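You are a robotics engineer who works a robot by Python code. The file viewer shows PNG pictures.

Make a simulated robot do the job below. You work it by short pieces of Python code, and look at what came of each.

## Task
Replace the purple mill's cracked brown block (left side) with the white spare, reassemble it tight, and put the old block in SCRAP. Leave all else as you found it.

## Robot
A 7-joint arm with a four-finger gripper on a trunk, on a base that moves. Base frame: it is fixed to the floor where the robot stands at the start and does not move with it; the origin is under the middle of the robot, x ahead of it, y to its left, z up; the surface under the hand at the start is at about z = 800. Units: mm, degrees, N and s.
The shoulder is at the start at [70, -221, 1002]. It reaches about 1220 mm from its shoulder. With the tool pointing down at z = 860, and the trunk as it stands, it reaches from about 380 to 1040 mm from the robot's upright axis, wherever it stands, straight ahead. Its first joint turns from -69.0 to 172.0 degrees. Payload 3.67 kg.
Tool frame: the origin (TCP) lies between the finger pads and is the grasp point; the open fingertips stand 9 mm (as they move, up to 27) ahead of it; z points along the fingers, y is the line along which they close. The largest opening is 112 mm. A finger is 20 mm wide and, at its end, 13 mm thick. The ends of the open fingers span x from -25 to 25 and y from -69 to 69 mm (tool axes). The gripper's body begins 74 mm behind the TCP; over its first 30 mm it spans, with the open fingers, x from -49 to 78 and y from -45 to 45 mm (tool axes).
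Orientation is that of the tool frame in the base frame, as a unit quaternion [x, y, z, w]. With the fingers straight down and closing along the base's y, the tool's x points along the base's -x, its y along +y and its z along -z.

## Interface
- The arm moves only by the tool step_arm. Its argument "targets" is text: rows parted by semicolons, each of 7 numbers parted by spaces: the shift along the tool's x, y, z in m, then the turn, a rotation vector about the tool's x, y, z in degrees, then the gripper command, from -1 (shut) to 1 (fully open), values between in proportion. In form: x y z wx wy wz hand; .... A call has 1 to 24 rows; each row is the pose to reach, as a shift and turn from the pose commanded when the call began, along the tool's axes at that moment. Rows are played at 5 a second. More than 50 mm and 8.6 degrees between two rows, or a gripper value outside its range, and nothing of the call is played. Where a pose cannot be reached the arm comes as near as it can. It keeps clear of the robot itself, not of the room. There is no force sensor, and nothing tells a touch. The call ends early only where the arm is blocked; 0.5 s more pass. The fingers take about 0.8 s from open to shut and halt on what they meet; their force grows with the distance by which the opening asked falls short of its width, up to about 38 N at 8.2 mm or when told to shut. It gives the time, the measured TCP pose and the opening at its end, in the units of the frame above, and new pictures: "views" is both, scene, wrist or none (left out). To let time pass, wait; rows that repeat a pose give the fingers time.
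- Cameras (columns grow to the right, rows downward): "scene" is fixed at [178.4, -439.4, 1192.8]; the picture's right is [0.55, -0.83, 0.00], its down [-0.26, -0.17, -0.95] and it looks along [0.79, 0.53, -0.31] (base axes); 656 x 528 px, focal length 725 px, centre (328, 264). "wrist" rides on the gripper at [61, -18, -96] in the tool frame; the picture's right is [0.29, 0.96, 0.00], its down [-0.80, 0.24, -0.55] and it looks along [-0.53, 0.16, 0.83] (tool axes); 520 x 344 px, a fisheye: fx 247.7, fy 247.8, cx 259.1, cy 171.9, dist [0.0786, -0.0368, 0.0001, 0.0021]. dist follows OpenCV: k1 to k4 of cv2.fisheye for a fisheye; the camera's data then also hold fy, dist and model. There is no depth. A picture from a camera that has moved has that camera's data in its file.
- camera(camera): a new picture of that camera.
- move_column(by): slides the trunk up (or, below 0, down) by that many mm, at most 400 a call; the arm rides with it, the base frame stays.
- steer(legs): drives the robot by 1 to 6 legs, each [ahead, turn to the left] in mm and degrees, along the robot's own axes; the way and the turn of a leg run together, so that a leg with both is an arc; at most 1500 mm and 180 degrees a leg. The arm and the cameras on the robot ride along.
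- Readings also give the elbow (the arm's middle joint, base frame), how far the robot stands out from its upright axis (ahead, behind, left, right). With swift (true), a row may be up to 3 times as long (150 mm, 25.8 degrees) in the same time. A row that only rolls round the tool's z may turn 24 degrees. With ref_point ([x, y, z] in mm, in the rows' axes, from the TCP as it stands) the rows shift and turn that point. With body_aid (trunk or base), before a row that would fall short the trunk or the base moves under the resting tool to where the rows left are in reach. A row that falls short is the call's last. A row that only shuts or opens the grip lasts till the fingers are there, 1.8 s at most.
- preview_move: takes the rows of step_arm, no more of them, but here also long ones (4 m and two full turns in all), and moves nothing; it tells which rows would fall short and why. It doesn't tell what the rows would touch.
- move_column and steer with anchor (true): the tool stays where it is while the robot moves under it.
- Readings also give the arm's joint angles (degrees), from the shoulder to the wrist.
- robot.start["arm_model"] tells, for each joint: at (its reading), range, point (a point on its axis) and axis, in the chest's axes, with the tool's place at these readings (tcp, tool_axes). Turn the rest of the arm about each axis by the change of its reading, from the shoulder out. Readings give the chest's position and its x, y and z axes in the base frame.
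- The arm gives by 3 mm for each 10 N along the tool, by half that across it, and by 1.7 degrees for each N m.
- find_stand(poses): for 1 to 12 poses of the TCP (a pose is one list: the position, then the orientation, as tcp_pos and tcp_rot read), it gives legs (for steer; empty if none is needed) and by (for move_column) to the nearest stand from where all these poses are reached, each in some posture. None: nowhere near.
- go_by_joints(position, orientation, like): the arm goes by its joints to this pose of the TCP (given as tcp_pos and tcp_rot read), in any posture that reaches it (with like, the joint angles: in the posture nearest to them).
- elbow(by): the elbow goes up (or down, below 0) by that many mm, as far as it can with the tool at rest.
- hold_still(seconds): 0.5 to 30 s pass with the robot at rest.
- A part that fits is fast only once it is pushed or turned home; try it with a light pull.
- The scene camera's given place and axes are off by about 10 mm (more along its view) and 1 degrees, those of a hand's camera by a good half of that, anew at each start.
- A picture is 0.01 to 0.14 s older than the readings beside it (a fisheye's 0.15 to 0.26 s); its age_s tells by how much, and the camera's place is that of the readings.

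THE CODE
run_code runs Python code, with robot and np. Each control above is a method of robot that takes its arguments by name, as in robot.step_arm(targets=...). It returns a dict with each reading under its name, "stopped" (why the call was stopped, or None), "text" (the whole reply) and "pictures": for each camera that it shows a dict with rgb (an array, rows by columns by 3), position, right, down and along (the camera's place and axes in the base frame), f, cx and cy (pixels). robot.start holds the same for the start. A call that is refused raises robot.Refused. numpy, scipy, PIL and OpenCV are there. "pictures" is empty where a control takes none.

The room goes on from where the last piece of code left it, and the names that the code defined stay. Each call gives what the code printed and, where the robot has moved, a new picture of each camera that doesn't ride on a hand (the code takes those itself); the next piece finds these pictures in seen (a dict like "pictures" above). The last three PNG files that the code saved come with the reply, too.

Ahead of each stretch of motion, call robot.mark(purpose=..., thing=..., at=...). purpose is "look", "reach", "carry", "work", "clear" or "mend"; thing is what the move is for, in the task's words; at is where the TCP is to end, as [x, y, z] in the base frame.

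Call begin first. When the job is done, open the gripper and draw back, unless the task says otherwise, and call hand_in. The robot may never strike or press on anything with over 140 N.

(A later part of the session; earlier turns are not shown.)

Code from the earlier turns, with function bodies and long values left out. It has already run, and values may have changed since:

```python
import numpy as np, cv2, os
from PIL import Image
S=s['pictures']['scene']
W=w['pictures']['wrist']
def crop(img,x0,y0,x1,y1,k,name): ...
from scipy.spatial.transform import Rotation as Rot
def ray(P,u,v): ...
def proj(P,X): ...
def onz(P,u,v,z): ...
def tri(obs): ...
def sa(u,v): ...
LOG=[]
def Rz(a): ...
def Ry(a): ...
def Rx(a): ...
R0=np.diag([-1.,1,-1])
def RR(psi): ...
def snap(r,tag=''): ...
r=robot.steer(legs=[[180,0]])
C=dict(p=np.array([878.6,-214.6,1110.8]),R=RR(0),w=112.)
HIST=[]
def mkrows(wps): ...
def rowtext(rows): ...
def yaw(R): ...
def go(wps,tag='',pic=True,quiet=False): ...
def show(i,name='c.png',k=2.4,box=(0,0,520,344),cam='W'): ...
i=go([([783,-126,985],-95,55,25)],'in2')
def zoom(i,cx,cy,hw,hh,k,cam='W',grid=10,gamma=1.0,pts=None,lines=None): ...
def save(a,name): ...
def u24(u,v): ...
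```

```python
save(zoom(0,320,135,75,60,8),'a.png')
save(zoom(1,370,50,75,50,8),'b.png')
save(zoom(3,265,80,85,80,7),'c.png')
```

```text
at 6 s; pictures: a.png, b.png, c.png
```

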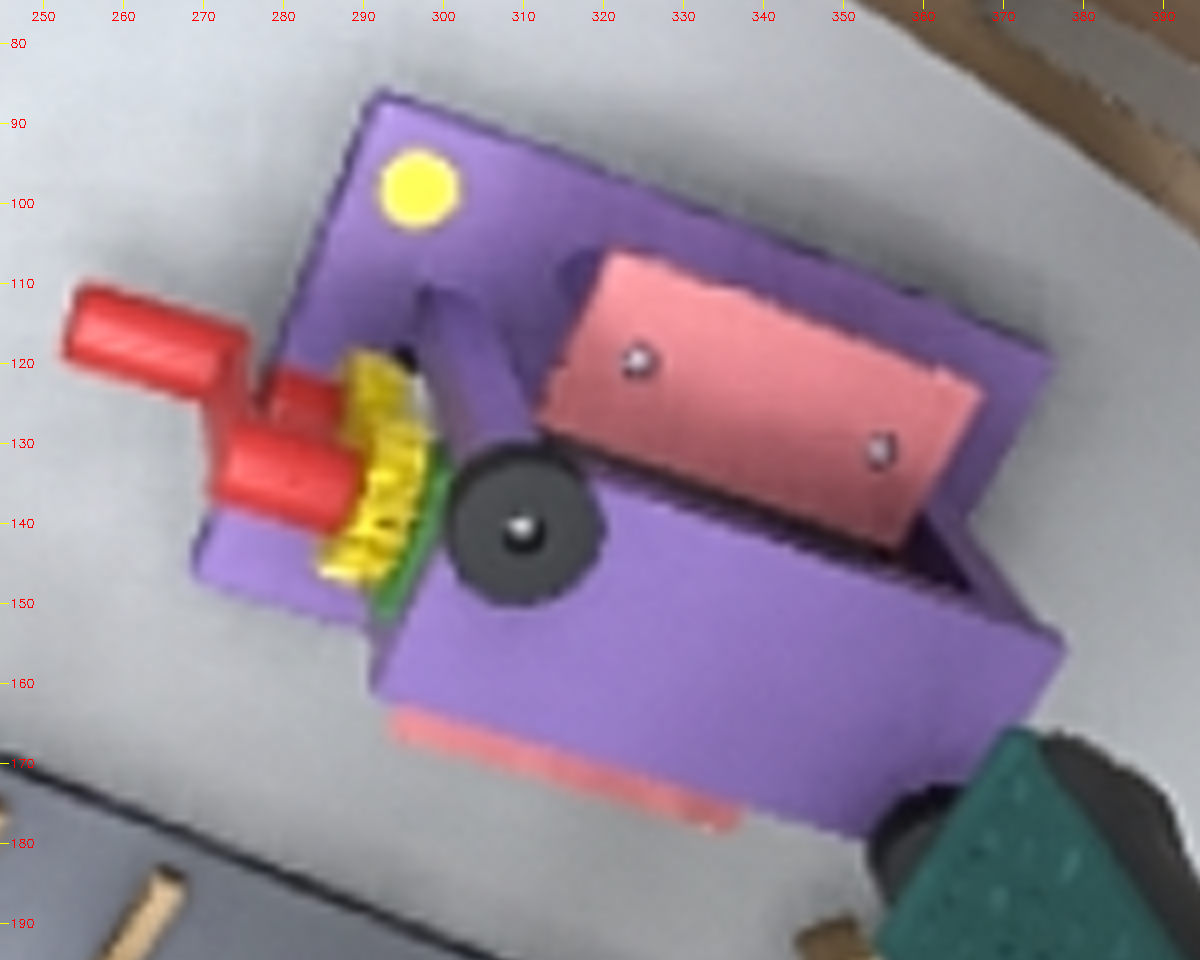

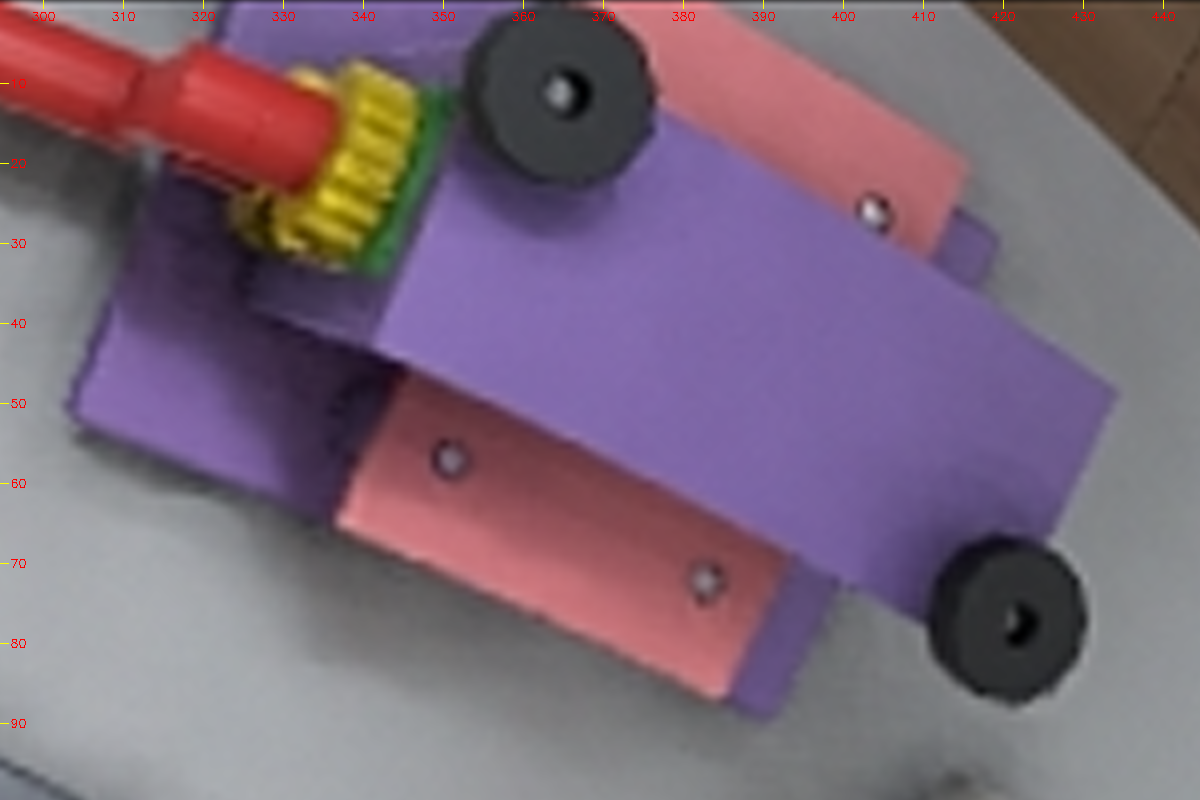

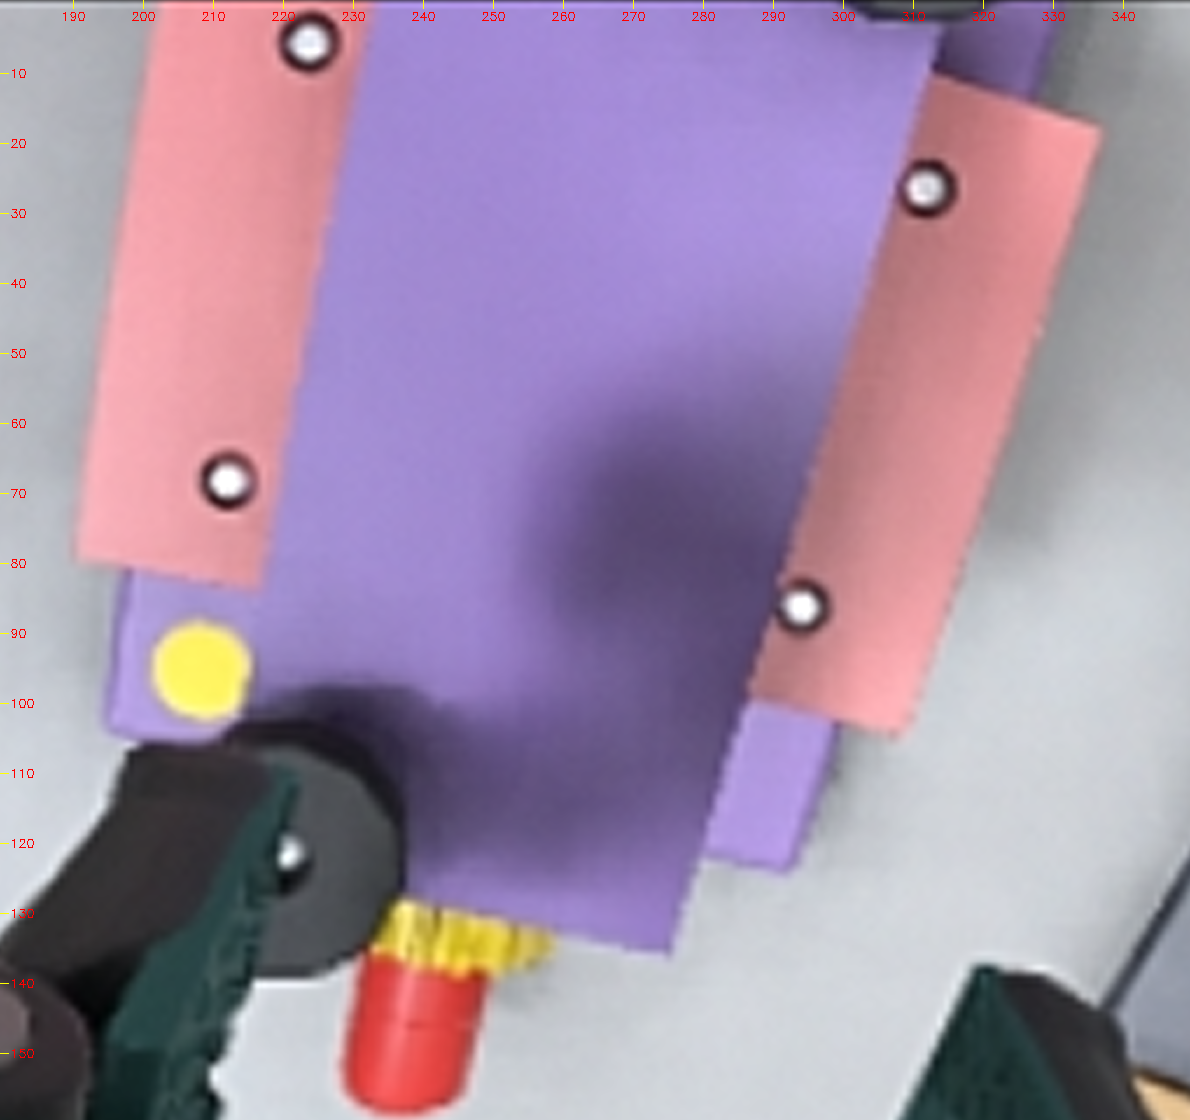

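```python
save(zoom(0,250,195,100,55,6.5),'a.png')
save(zoom(1,275,115,110,75,6),'b.png')
save(zoom(2,350,160,150,70,4.5),'c.png')
```

```text
at 6 s; pictures: a.png, b.png, c.png
```

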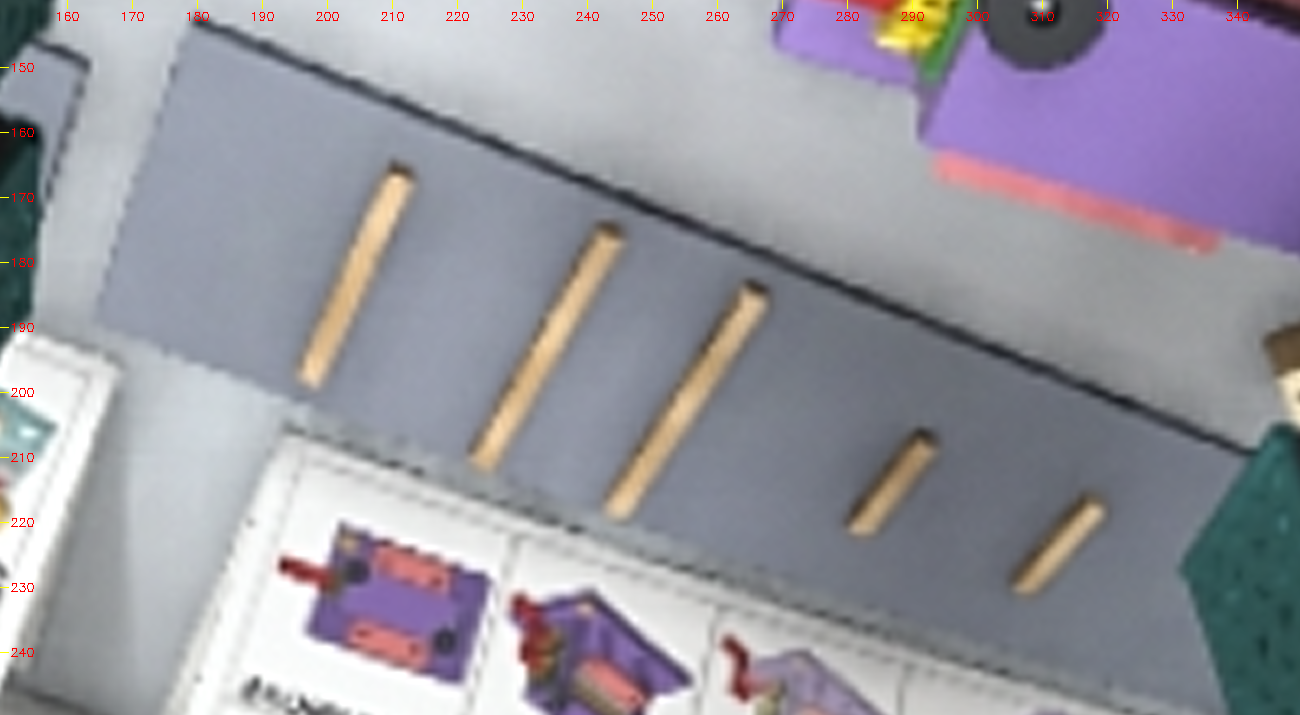

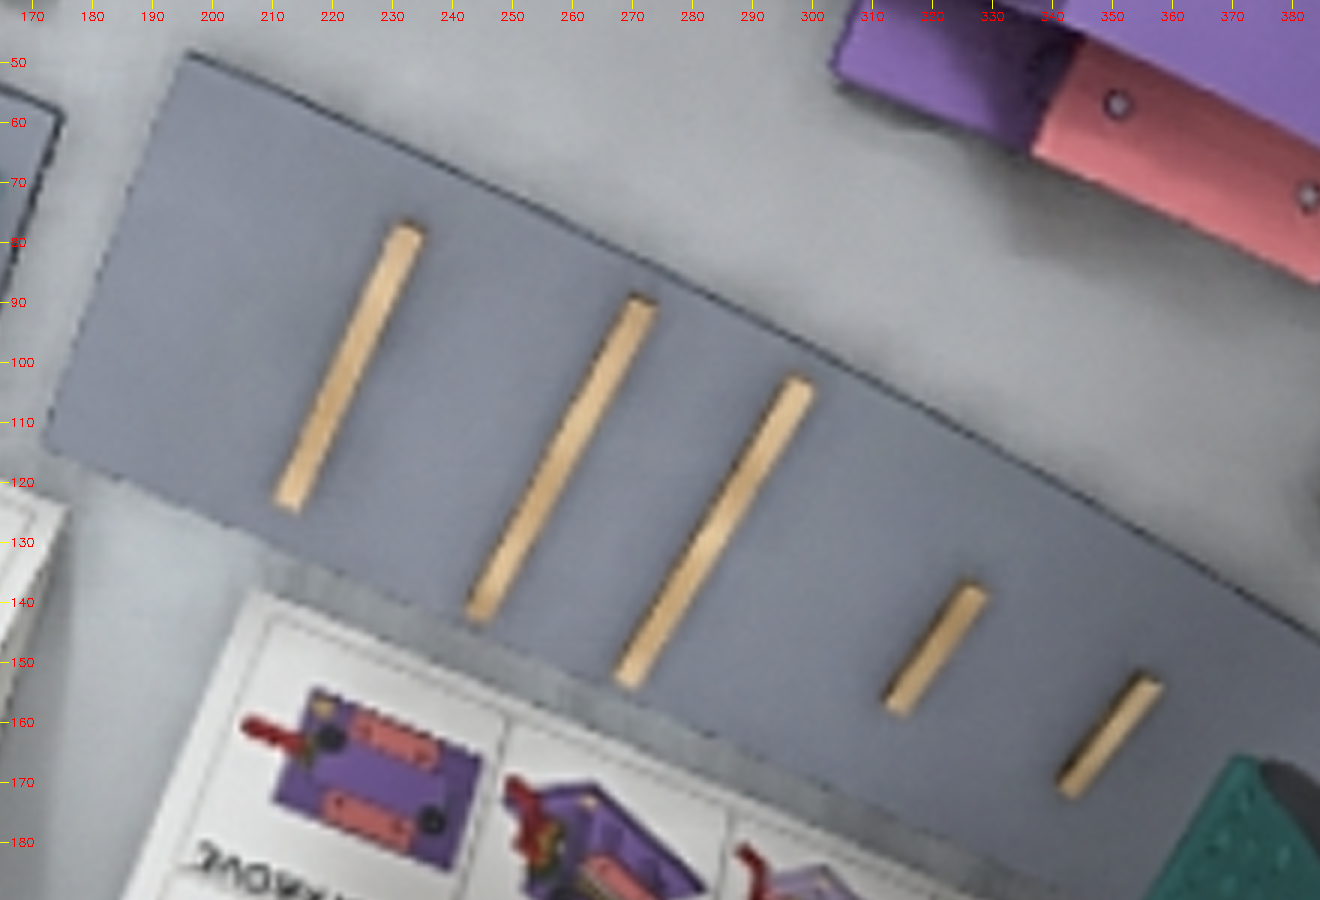

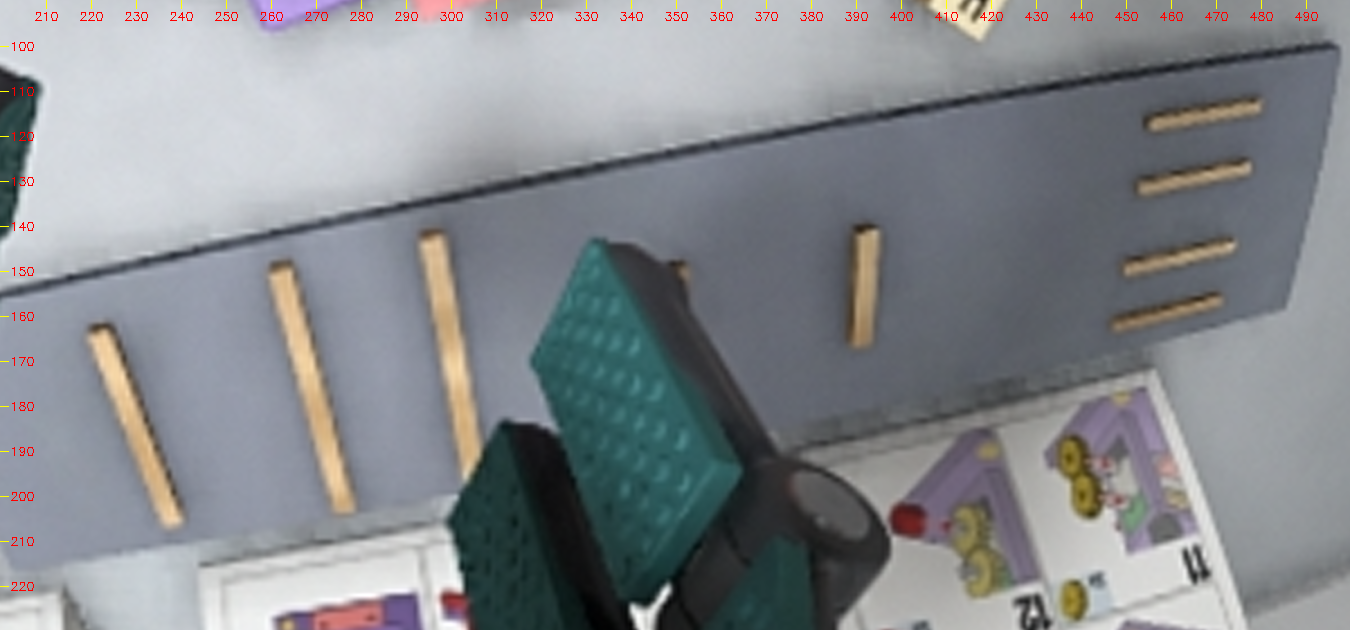

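```python
save(zoom(1,365,395,115,90,6,'S'),'a.png')
save(zoom(1,535,385,121,80,5.5,'S'),'b.png')
save(zoom(3,410,120,90,110,5.5),'c.png')
```

```text
at 6 s; pictures: a.png, b.png, c.png
```

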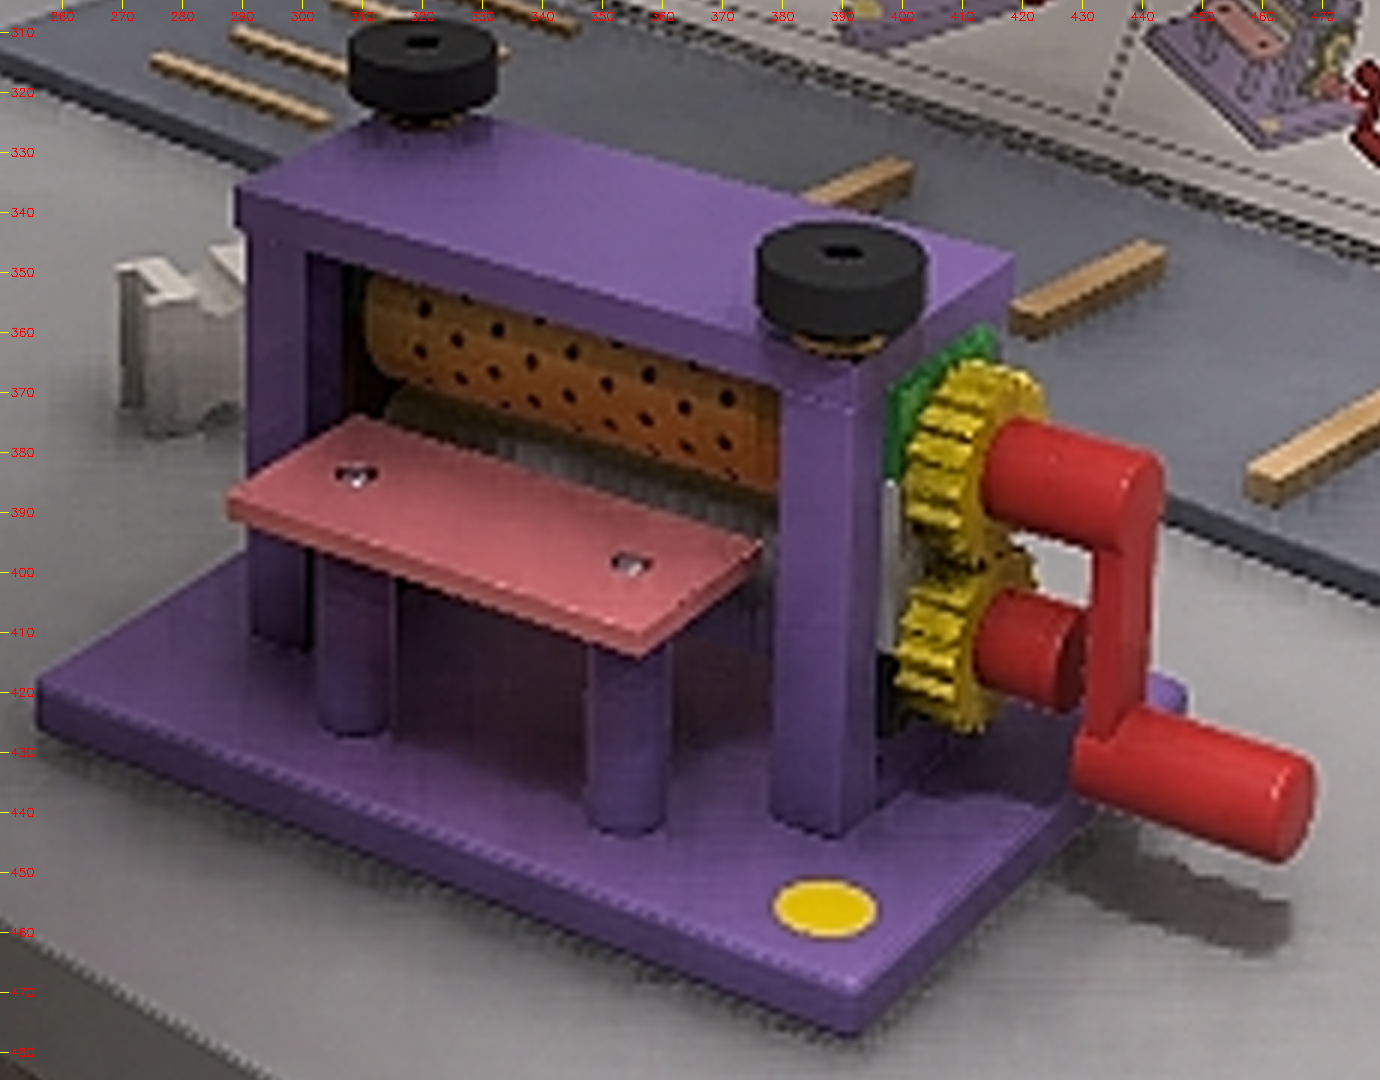

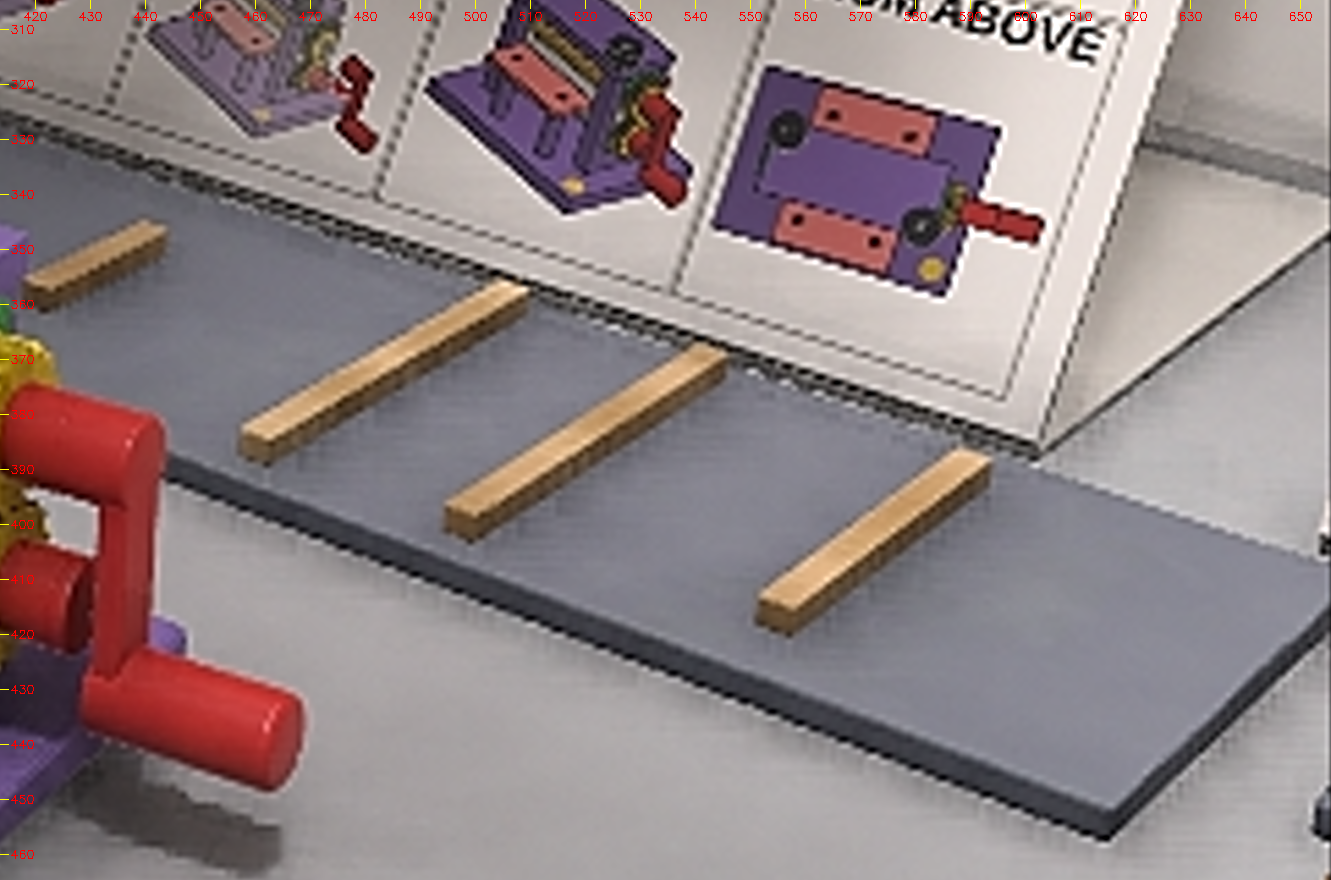

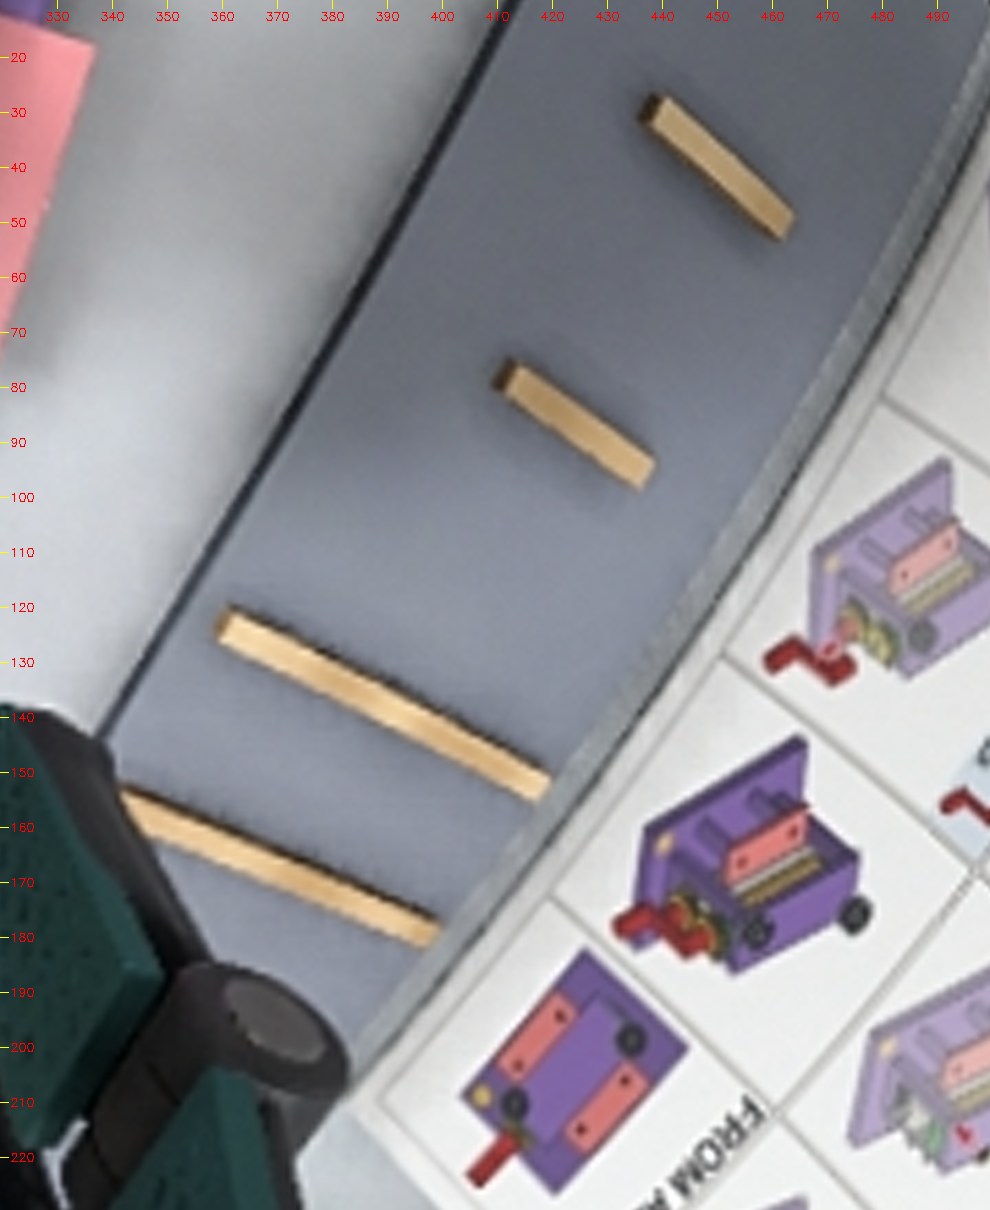

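```python
from scipy.optimize import least_squares
def uz(cx,cy,hw,hh,k):
    x0=int(cx-hw); y0=int(cy-hh)
    return lambda X,Y:(x0+(X-(k-1)/2)/k,y0+(Y-(k-1)/2)/k)
OBS=[]
def add(view,f,d,s=0.35):
    for n,p in d.items(): OBS.append((view,n,np.array(f(*p)),s))
add(0,uz(320,135,75,60,8),dict(dot=(419,189),pFR=(638,360),pFL=(880,451),nutR=(523,534),topFL=(1067,647),topBR=(370,692),tFRo=(611,248),tFLo=(984,390)))
add(1,uz(370,50,75,50,8),dict(pFL=(874,213),pBR=(451,459),pBL=(705,582),nutR=(569,93),nutL=(1016,622),topFL=(1118,393),topBR=(373,345),tBRo=(334,522),tBLo=(722,701),tFLo=(969,163)))
add(2,uz(250,45,60,45,10),dict(dot=(469,183),pFR=(844,76),nutR=(657,382)))
add(2,uz(415,60,50,40,12),dict(nutL=(301,252)))
add(2,u24,dict(tBRo=(704,226),tBLo=(873,170)),0.6)
add(3,uz(265,80,85,80,7),dict(dot=(202,670),pFR=(228,481),pFL=(309,43),pBR=(802,607),pBL=(927,188),topBR=(670,955),tFRo=(75,560),tBRo=(908,738),tBLo=(1103,127)))
add('S',uz(365,395,115,90,6),dict(dot=(826,908),pFR=(631,563),pFL=(356,474),nutR=(842,251),nutL=(422,42),topFL=(234,187),topBR=(1016,255),tFRo=(640,634),tFLo=(227,494),s1b=(905,161)))
add(0,uz(250,195,100,55,6.5),dict(l3a=(401,174),l3b=(308,388),l2a=(610,235),l2b=(482,470),l1a=(757,293),l1b=(616,518),s2a=(926,441),s2b=(859,535),s1a=(1094,504),s1b=(1024,592),shdot=(349,543),shn1=(355,571),shn2=(445,640)),0.45)
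add(1,uz(275,115,110,75,6),dict(l3a=(409,226),l3b=(287,512),l2a=(644,301),l2b=(478,620),l1a=(801,379),l1b=(625,688),s2a=(975,586),s2b=(894,715),s1a=(1152,679),s1b=(1067,797),shdot=(323,707),shn1=(330,738),shn2=(432,820)),0.45)
add(2,uz(350,160,150,70,4.5),dict(l3a=(100,331),l3b=(174,526),l2a=(281,266),l2b=(344,513),l1a=(432,235),s1a=(867,231),s1b=(861,348),shdot=(287,624)),0.45)
add(3,uz(410,120,90,110,5.5),dict(l1a=(228,622),l1b=(546,792),l2b=(435,938),s2a=(514,378),s2b=(649,476),s1a=(659,108),s1b=(789,229),shdot=(481,1097),shn1=(514,1104),shn2=(629,1039)),0.45)
add('S',uz(535,385,121,80,5.5),dict(l3a=(773,604),l3b=(976,454),l2a=(458,512),l2b=(712,348),l1a=(254,436),l1b=(514,284),s2a=(34,286),s2b=(156,224),shdot=(931,269),shn1=(922,226),shn2=(787,128)),0.45)
# nominal mount
L=LOG[0]; Wn=L['W']; 
Mp=np.mean([l['R'].T@(l['W']['position']-l['p']) for l in LOG],0)
MR=Rot.from_matrix([l['R'].T@np.stack([l['W']['right'],l['W']['down'],l['W']['along']],1) for l in LOG]).mean().as_matrix()
print(Mp,MR.round(3).tolist())
SR=np.stack([S['right'],S['down'],S['along']],1)
def mkcam(base,p,R):
    d={k:v for k,v in base.items()}; d['position']=p; d['right'],d['down'],d['along']=R[:,0],R[:,1],R[:,2]; return d
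rv=lambda v: Rot.from_rotvec(v,degrees=True).as_matrix()
CAL=dict(m=np.zeros(6),s=np.zeros(6),v={},X={})
def prior_pose(i):
    l=LOG[i]
    if 'cp' in l: return 0.7*l['cp']+0.3*l['p'], l['cR']@rv(0.3*Rot.from_matrix(l['cR'].T@l['R']).as_rotvec(degrees=True))
    return l['p'],l['R']
def toolpose(i,dv=None):
    p,R=prior_pose(i)
    if dv is None: dv=CAL['v'].get(i,np.zeros(6))
    return p+dv[:3], rv(dv[3:])@R
def wcam(i,m=None,dv=None):
    m=CAL['m'] if m is None else m; p,R=toolpose(i,dv)
    return mkcam(LOG[i]['W'],p+R@(Mp+m[:3]),R@rv(m[3:])@MR)
def scam(s=None):
    s=CAL['s'] if s is None else s
    return mkcam(S,S['position']+s[:3],rv(s[3:])@SR)
def cam(v): return scam() if v=='S' else wcam(v)
def BA(verbose=True,extra=None):
    views=sorted({o[0] for o in OBS if o[0]!='S'}); names=sorted({o[1] for o in OBS if sum(q[1]==o[1] for q in OBS)>1})
    ob=[o for o in OBS if o[1] in names]
    X0=[CAL['X'][n] if n in CAL['X'] else tri([(cam(o[0]),*o[2]) for o in ob if o[1]==n])[0] for n in names]
    x0=np.concatenate([CAL['m'],CAL['s']]+[CAL['v'].get(v,np.zeros(6)) for v in views]+X0); nv=len(views)
    grp={v:[o for o in ob if o[0]==v] for v in views+['S']}
    gi={v:(np.array([names.index(o[1]) for o in g]),np.array([o[2] for o in g]),np.array([o[3] for o in g])) for v,g in grp.items() if g}
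    def f(x):
        m,s=x[:6],x[6:12]; X=x[12+6*nv:].reshape(-1,3); res=[]
        for v,(ix,uv,sg) in gi.items():
            P=scam(s) if v=='S' else wcam(v,m,x[12+6*views.index(v):][:6])
            res.append(((proj(P,X[ix])-uv)/sg[:,None]).ravel())
        res+= [m/np.array([4,4,4,.6,.6,.6]),s/np.array([12,12,12,1,1,1])]
        for k,v in enumerate(views):
            sg=np.array([.4,.4,.4,.08,.08,.08]) if 'cp' in LOG[v] else np.array([1,1,1,.15,.15,.15])
            res.append(x[12+6*k:][:6]/sg)
        if extra: res.append(extra(m,dict(zip(names,X))))
        return np.concatenate(res)
    o=least_squares(f,x0,loss='soft_l1',f_scale=2); x=o.x
    cov=np.linalg.inv(o.jac.T@o.jac); sd=np.sqrt(np.diag(cov))
    CAL['m'],CAL['s']=x[:6],x[6:12]
    for k,v in enumerate(views): CAL['v'][v]=x[12+6*k:][:6]
    for k,n in enumerate(names): CAL['X'][n]=x[12+6*nv+3*k:][:3]
    if verbose:
        print('rms',np.sqrt(np.mean(o.fun**2)).round(2),'m',x[:6].round(2).tolist(),sd[:6].round(2).tolist(),'s',x[6:12].round(2).tolist())
        for v in views: print(v,CAL['v'][v].round(2).tolist())
        for k,n in enumerate(names): print(n,CAL['X'][n],sd[12+6*nv+3*k:][:3])
        for q in ob:
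            e=proj(cam(q[0]),CAL['X'][q[1]])-q[2]
            if np.linalg.norm(e)>1: print('big',q[0],q[1],e)
BA()
```

```text
[ 60.3 -18.  -96.4] [[0.289, -0.798, -0.53], [0.957, 0.24, 0.161], [-0.001, -0.553, 0.833]]
rms 0.57 m [13.3, -4.38, -0.3, -0.22, -0.78, 0.12] [1.15, 0.95, 3.82, 0.15, 0.16, 0.33] s [2.07, 4.78, -2.37, 0.31, -1.15, -0.11]
0 [-0.03, -0.03, 0.31, 0.0, 0.02, -0.03]
1 [0.97, -0.24, -2.37, -0.01, 0.05, -0.03]
2 [-0.25, 0.07, 0.29, -0.01, -0.04, -0.05]
3 [0.1, -0.03, -0.08, 0.0, 0.01, 0.07]
dot [ 728.6 -142.4  810.6] [0.9 0.9 4.3]
l1a [ 913.7 -136.7  810.1] [1.  0.9 4.5]
l1b [1020.5 -155.1  811.6] [1.8 1.3 4.6]
l2a [ 905.  -185.9  810.4] [1.1 0.9 4.4]
l2b [1011.2 -204.4  811.7] [1.7 1.3 4.5]
l3a [ 902.8 -251.5  810.4] [1.2 1.1 4.4]
l3b [ 993.3 -266.9  810.3] [1.7 1.4 4.5]
nutL [794.1 -19.2 912.8] [1.  1.1 4.2]
nutR [ 753.6 -128.1  912.9] [0.8 0.7 4.1]
pBL [812.6 -46.3 857.2] [0.9 0.9 4.4]
pBR [ 811.2 -102.1  857.4] [0.7 0.7 4.3]
pFL [736.7 -44.7 857.3] [1.  1.  4.2]
pFR [ 735.4 -100.6  857.1] [0.8 0.9 4.2]
s1a [969.6   6.  810.1] [2.  1.7 5. ]
s1b [1017.1   -2.5  811.5] [2.1 1.7 4.9]
s2a [957.5 -63.2 810.6] [1.5 1.2 4.6]
s2b [1005.1  -71.2  811.5] [1.8 1.4 4.7]
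shdot [1043.5 -242.3  828.5] [1.9 1.5 4.5]
shn1 [1049.  -238.1  835.9] [2.  1.5 4.5]
shn2 [1061.  -202.8  847.4] [2.  1.5 4.5]
tBLo [831.5 -32.7 858. ] [0.9 1.  4.5]
tBRo [ 830.2 -116.9  855.9] [0.7 0.7 4.3]
tFLo [718.4 -30.2 856.9] [1.1 1.2 4.3]
tFRo [ 716.3 -114.2  856.6] [0.9 0.9 4.2]
topBR [ 799.1 -136.7  897.9] [0.6 0.6 4.1]
topFL [749.   -9.8 897.8] [1.1 1.2 4.2]
at 6 s; pictures: none, as the robot has not moved
```

```python
def toolcam(m=None):
    m=CAL['m'] if m is None else m
    return mkcam(W,Mp+m[:3],rv(m[3:])@MR)
def tips(w,z): return np.array([[x,s*w/2,z] for s in(-1,1) for x in (25,5,-5,-25)])
save(zoom(1,260,170,130,80,5,pts=proj(toolcam(),tips(112,9)),gamma=0.7),'a.png')
save(zoom(3,260,170,90,75,7,pts=proj(toolcam(),tips(55.3,24)),gamma=0.7),'b.png')
p,R=toolpose(3); 
A=zoom(3,405,255,60,60,6,'S',gamma=0.6,pts=proj(scam(),p+tips(55.3,24)@R.T))
p,R=toolpose(0); 
B=zoom(0,475,140,115,60,4,'S',gamma=0.6,pts=proj(scam(),p+tips(112,9)@R.T))
Cc=np.zeros((720,720+920,3),np.uint8); Cc[:,:720]=A; Cc[:480,720:]=B; save(Cc,'c.png')
```

```text
at 6 s; pictures: a.png, b.png, c.png
```

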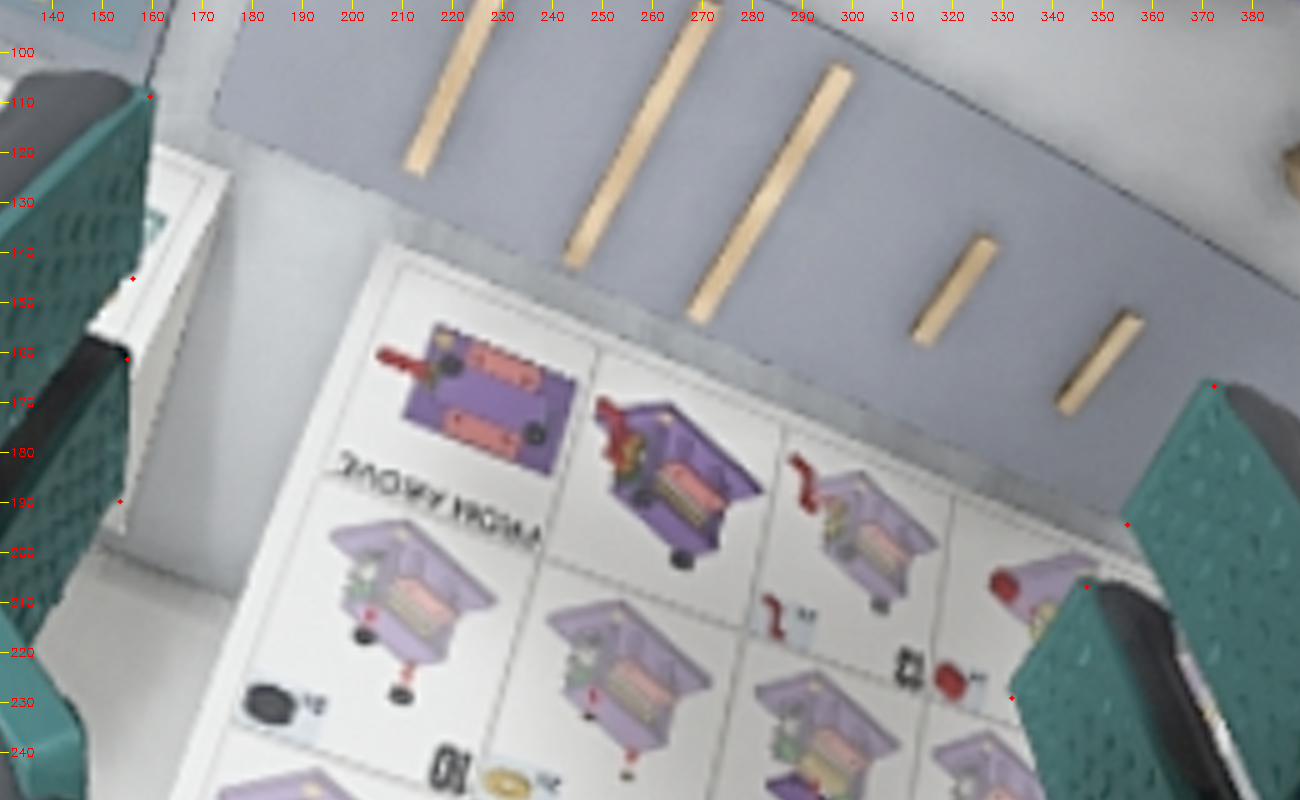

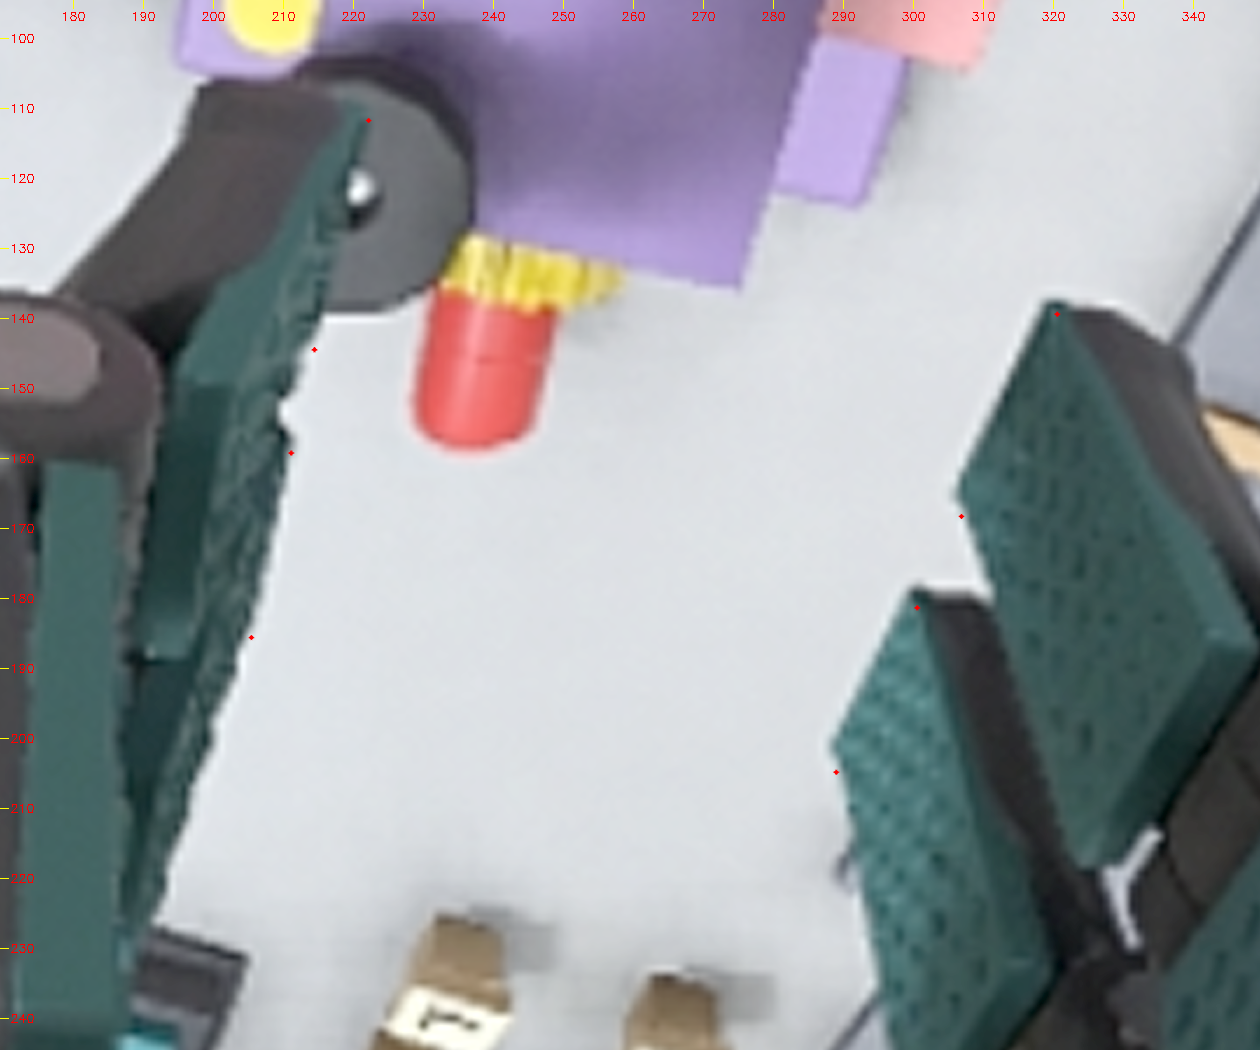

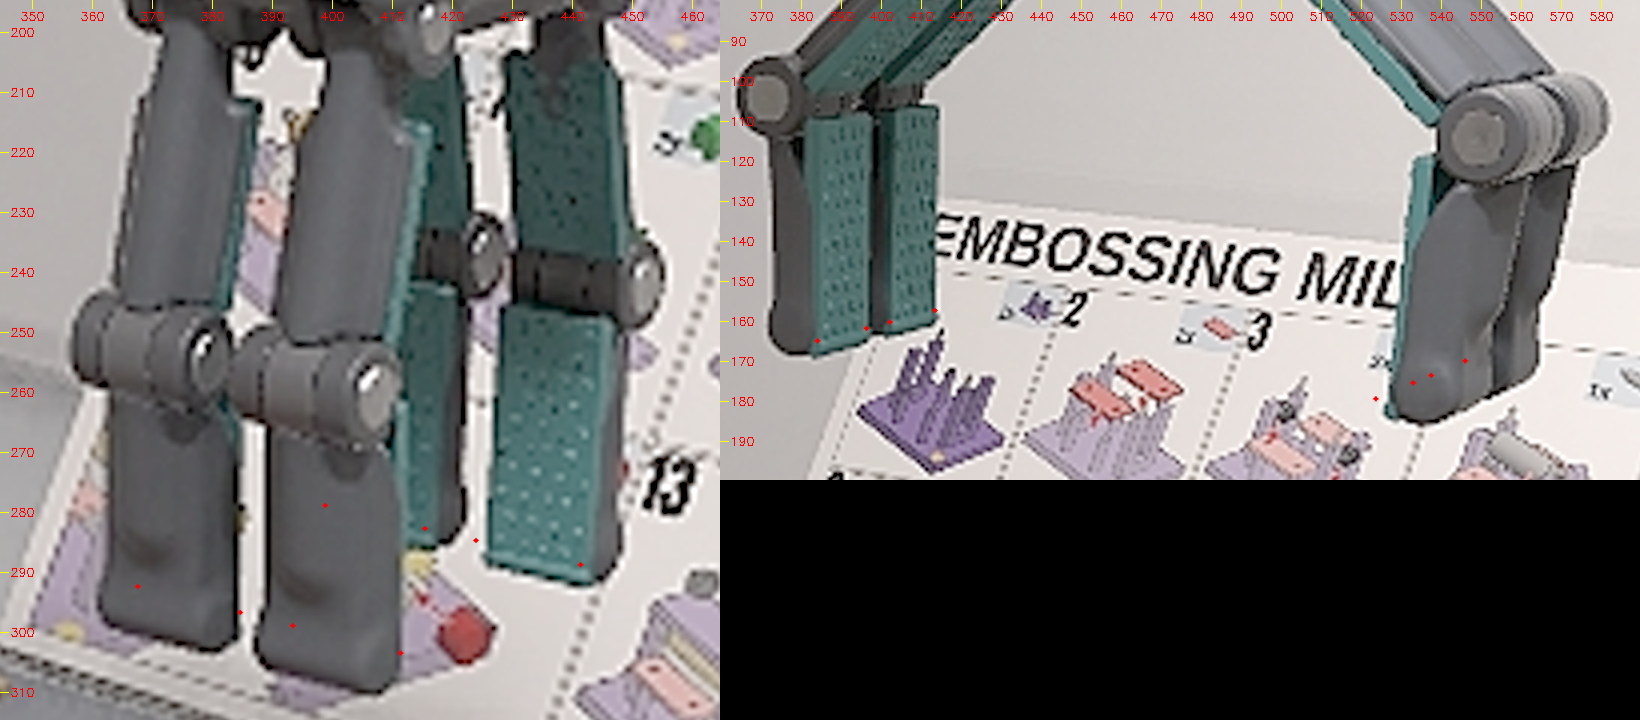

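```python
FO=[] # (view or 'T', logidx, tool point xy, key of tip z, uv)
f=uz(260,170,130,80,5)
for (x,y),p in {(25,56):(1210,381),(5,56):(1123,521),(-5,56):(1085,579),(-25,56):(1009,694),(25,-56):(155,89),(-5,-56):(129,351),(-25,-56):(126,492)}.items(): FO.append(('T',1,(x,y),0,f(*p)))
f=uz(260,170,90,75,7); h=27.65
for (x,y),p in {(25,h):(1047,302),(5,h):(954,494),(-5,h):(911,590),(-25,h):(830,746),(25,-h):(365,102)}.items(): FO.append(('T',3,(x,y),1,f(*p)))
f=uz(475,140,115,60,4)
for (x,y),p in {(25,56):(815-720,357),(-25,56):(938-720,323),(25,-56):(1386-720,413)}.items(): FO.append(('S',0,(x,y),0,f(*p)))
f=uz(405,255,60,60,6)
for (x,y),p in {(-5,h):(487,567),(-25,h):(590,585)}.items(): FO.append(('S',3,(x,y),1,f(*p)))
def BA(verbose=True,only=None):
    views=sorted({o[0] for o in OBS if o[0]!='S'}); names=sorted({o[1] for o in OBS if sum(q[1]==o[1] for q in OBS)>1})
    ob=[o for o in OBS if o[1] in names]
    X0=[CAL['X'][n] if n in CAL['X'] else tri([(cam(o[0]),*o[2]) for o in ob if o[1]==n])[0] for n in names]
    x0=np.concatenate([CAL['m'],CAL['s']]+[CAL['v'].get(v,np.zeros(6)) for v in views]+X0+[[9,26]]); nv=len(views)
    grp={v:[o for o in ob if o[0]==v] for v in views+['S']}
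    gi={v:(np.array([names.index(o[1]) for o in g]),np.array([o[2] for o in g]),np.array([o[3] for o in g])) for v,g in grp.items() if g}
    def f(x):
        m,s=x[:6],x[6:12]; X=x[12+6*nv:-2].reshape(-1,3); tz=x[-2:]; res=[]
        for v,(ix,uv,sg) in gi.items():
            P=scam(s) if v=='S' else wcam(v,m,x[12+6*views.index(v):][:6])
            res.append(((proj(P,X[ix])-uv)/sg[:,None]).ravel())
        res+= [m/np.array([7,7,7,.6,.6,.6]),s/np.array([12,12,12,1,1,1]),[(tz[0]-9)/0.4]]
        for k,v in enumerate(views):
            sg=np.array([.4,.4,.4,.08,.08,.08]) if 'cp' in LOG[v] else np.array([1,1,1,.15,.15,.15])
            res.append(x[12+6*k:][:6]/sg)
        T=toolcam(m); Sc=scam(s)
        for c,i,xy,kz,uv in FO:
            q=np.array([*xy,tz[kz]])
            if c=='T': res.append((proj(T,q)-uv)/0.8)
            else:
                p,R=toolpose(i,x[12+6*views.index(i):][:6]); res.append((proj(Sc,p+R@q)-uv)/0.7)
        return np.concatenate(res)
    o=least_squares(f,x0,loss='soft_l1',f_scale=2); x=o.x
    cov=np.linalg.inv(o.jac.T@o.jac); sd=np.sqrt(np.diag(cov))
    CAL['m'],CAL['s']=x[:6],x[6:12]
    for k,v in enumerate(views): CAL['v'][v]=x[12+6*k:][:6]
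    for k,n in enumerate(names): CAL['X'][n]=x[12+6*nv+3*k:][:3]
    if verbose:
        print('rms',np.sqrt(np.mean(o.fun**2)).round(2),'m',x[:6].round(2).tolist(),sd[:6].round(2).tolist(),'s',x[6:12].round(2).tolist(),'tips',x[-2:])
        for v in views: print(v,CAL['v'][v].round(2).tolist())
        for k,n in enumerate(names):
            if only is None or n in only: print(n,CAL['X'][n],sd[12+6*nv+3*k:][:3])
        for q in ob:
            e=proj(cam(q[0]),CAL['X'][q[1]])-q[2]
            if np.linalg.norm(e)>1: print('big',q[0],q[1],e)
BA()
```

```text
rms 0.59 m [13.34, -4.48, -1.53, -0.27, -0.82, 0.03] [0.36, 0.43, 0.55, 0.12, 0.13, 0.16] s [7.5, 8.27, -0.91, 0.14, -1.15, -0.06] tips [ 9.  25.7]
0 [0.79, 0.62, -0.69, 0.01, -0.03, -0.03]
1 [0.68, 0.56, -3.04, 0.01, 0.06, -0.04]
2 [-0.25, 0.15, 0.27, -0.01, -0.04, -0.06]
3 [0.01, -0.37, 0.11, 0.01, 0.01, 0.08]
dot [ 729.  -142.2  814.5] [0.6 0.6 1.1]
l1a [ 912.6 -136.2  813.9] [0.9 0.7 1.5]
l1b [1018.7 -154.4  815.3] [1.4 0.9 1.8]
l2a [ 903.9 -185.   814.4] [0.9 0.7 1.5]
l2b [1009.4 -203.3  815.7] [1.3 0.9 1.7]
l3a [ 901.8 -250.1  814.6] [0.9 0.8 1.4]
l3b [ 991.5 -265.3  814.5] [1.3 1.  1.6]
nutL [793.7 -19.7 915.5] [0.6 0.7 1.1]
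nutR [ 753.6 -127.9  915.9] [0.4 0.4 0.9]
pBL [812.2 -46.7 860.6] [0.6 0.6 1.7]
pBR [ 810.8 -102.1  860.7] [0.5 0.5 1.4]
pFL [736.8 -45.3 860.5] [0.5 0.6 1.1]
pFR [ 735.6 -100.7  860.5] [0.5 0.5 1. ]
s1a [967.7   5.3 814.1] [1.7 1.1 2.5]
s1b [1015.5   -2.8  814.7] [1.7 1.1 2.1]
s2a [956.1 -63.3 814.1] [1.2 0.8 1.8]
s2b [1003.4  -71.1  815. ] [1.5 0.9 1.9]
shdot [1041.4 -240.8  832.3] [1.4 1.  1.7]
shn1 [1046.9 -236.6  839.7] [1.5 1.  1.7]
shn2 [1058.7 -201.6  851. ] [1.6 1.  1.7]
tBLo [830.9 -33.2 861.5] [0.6 0.6 1.7]
tBRo [ 829.7 -116.7  859.2] [0.6 0.5 1.4]
tFLo [718.7 -30.9 860.1] [0.7 0.7 1.2]
tFRo [ 716.7 -114.2  860. ] [0.6 0.6 1. ]
topBR [ 798.9 -136.4  901. ] [0.4 0.4 0.9]
topFL [748.9 -10.5 900.6] [0.7 0.7 1.1]
at 6 s; pictures: none, as the robot has not moved
```

```python
def tipz(w): return 27-55+np.sqrt(55**2-((w-30.6)/2)**2)
robot.mark(purpose='reach',thing="the purple mill's right nut",at=[753.6,-127.9,933])
i=go([([753.6,-127.9,958],-163,46,25),([753.6,-127.9,936],None,44,11)],'nutR pre')
X=CAL['X']
def circ(c,r,n=48,ax='z'):
    t=np.linspace(0,2*np.pi,n+1); z=np.zeros_like(t)
    return np.array(c)+r*(np.stack([np.cos(t),np.sin(t),z],1) if ax=='z' else np.stack([np.cos(t),z,np.sin(t)],1))
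P=wcam(i)
save(zoom(i,260,130,130,110,5,pts=proj(P,np.array([X[n] for n in X if n[0] in 'dnpt'])),lines=[proj(P,circ(X['nutR'],13))],gamma=0.7),'a.png')
save(zoom(i,385,350,80,60,8,'S',gamma=0.6),'b.png')
```

```text
4 nutR pre t 8.4 cmd [ 753.6 -127.9  936. ] yaw -163.0 err [ 1.3 -0.9  1. ] rot [0.11, 0.02, 0.02] w 43.7 j [166.4, -12.4, 4.1, 123.4, 16.4, -43.2, 157.8] chz 1001.5
at 8 s; pictures: scene, a.png, b.png
```

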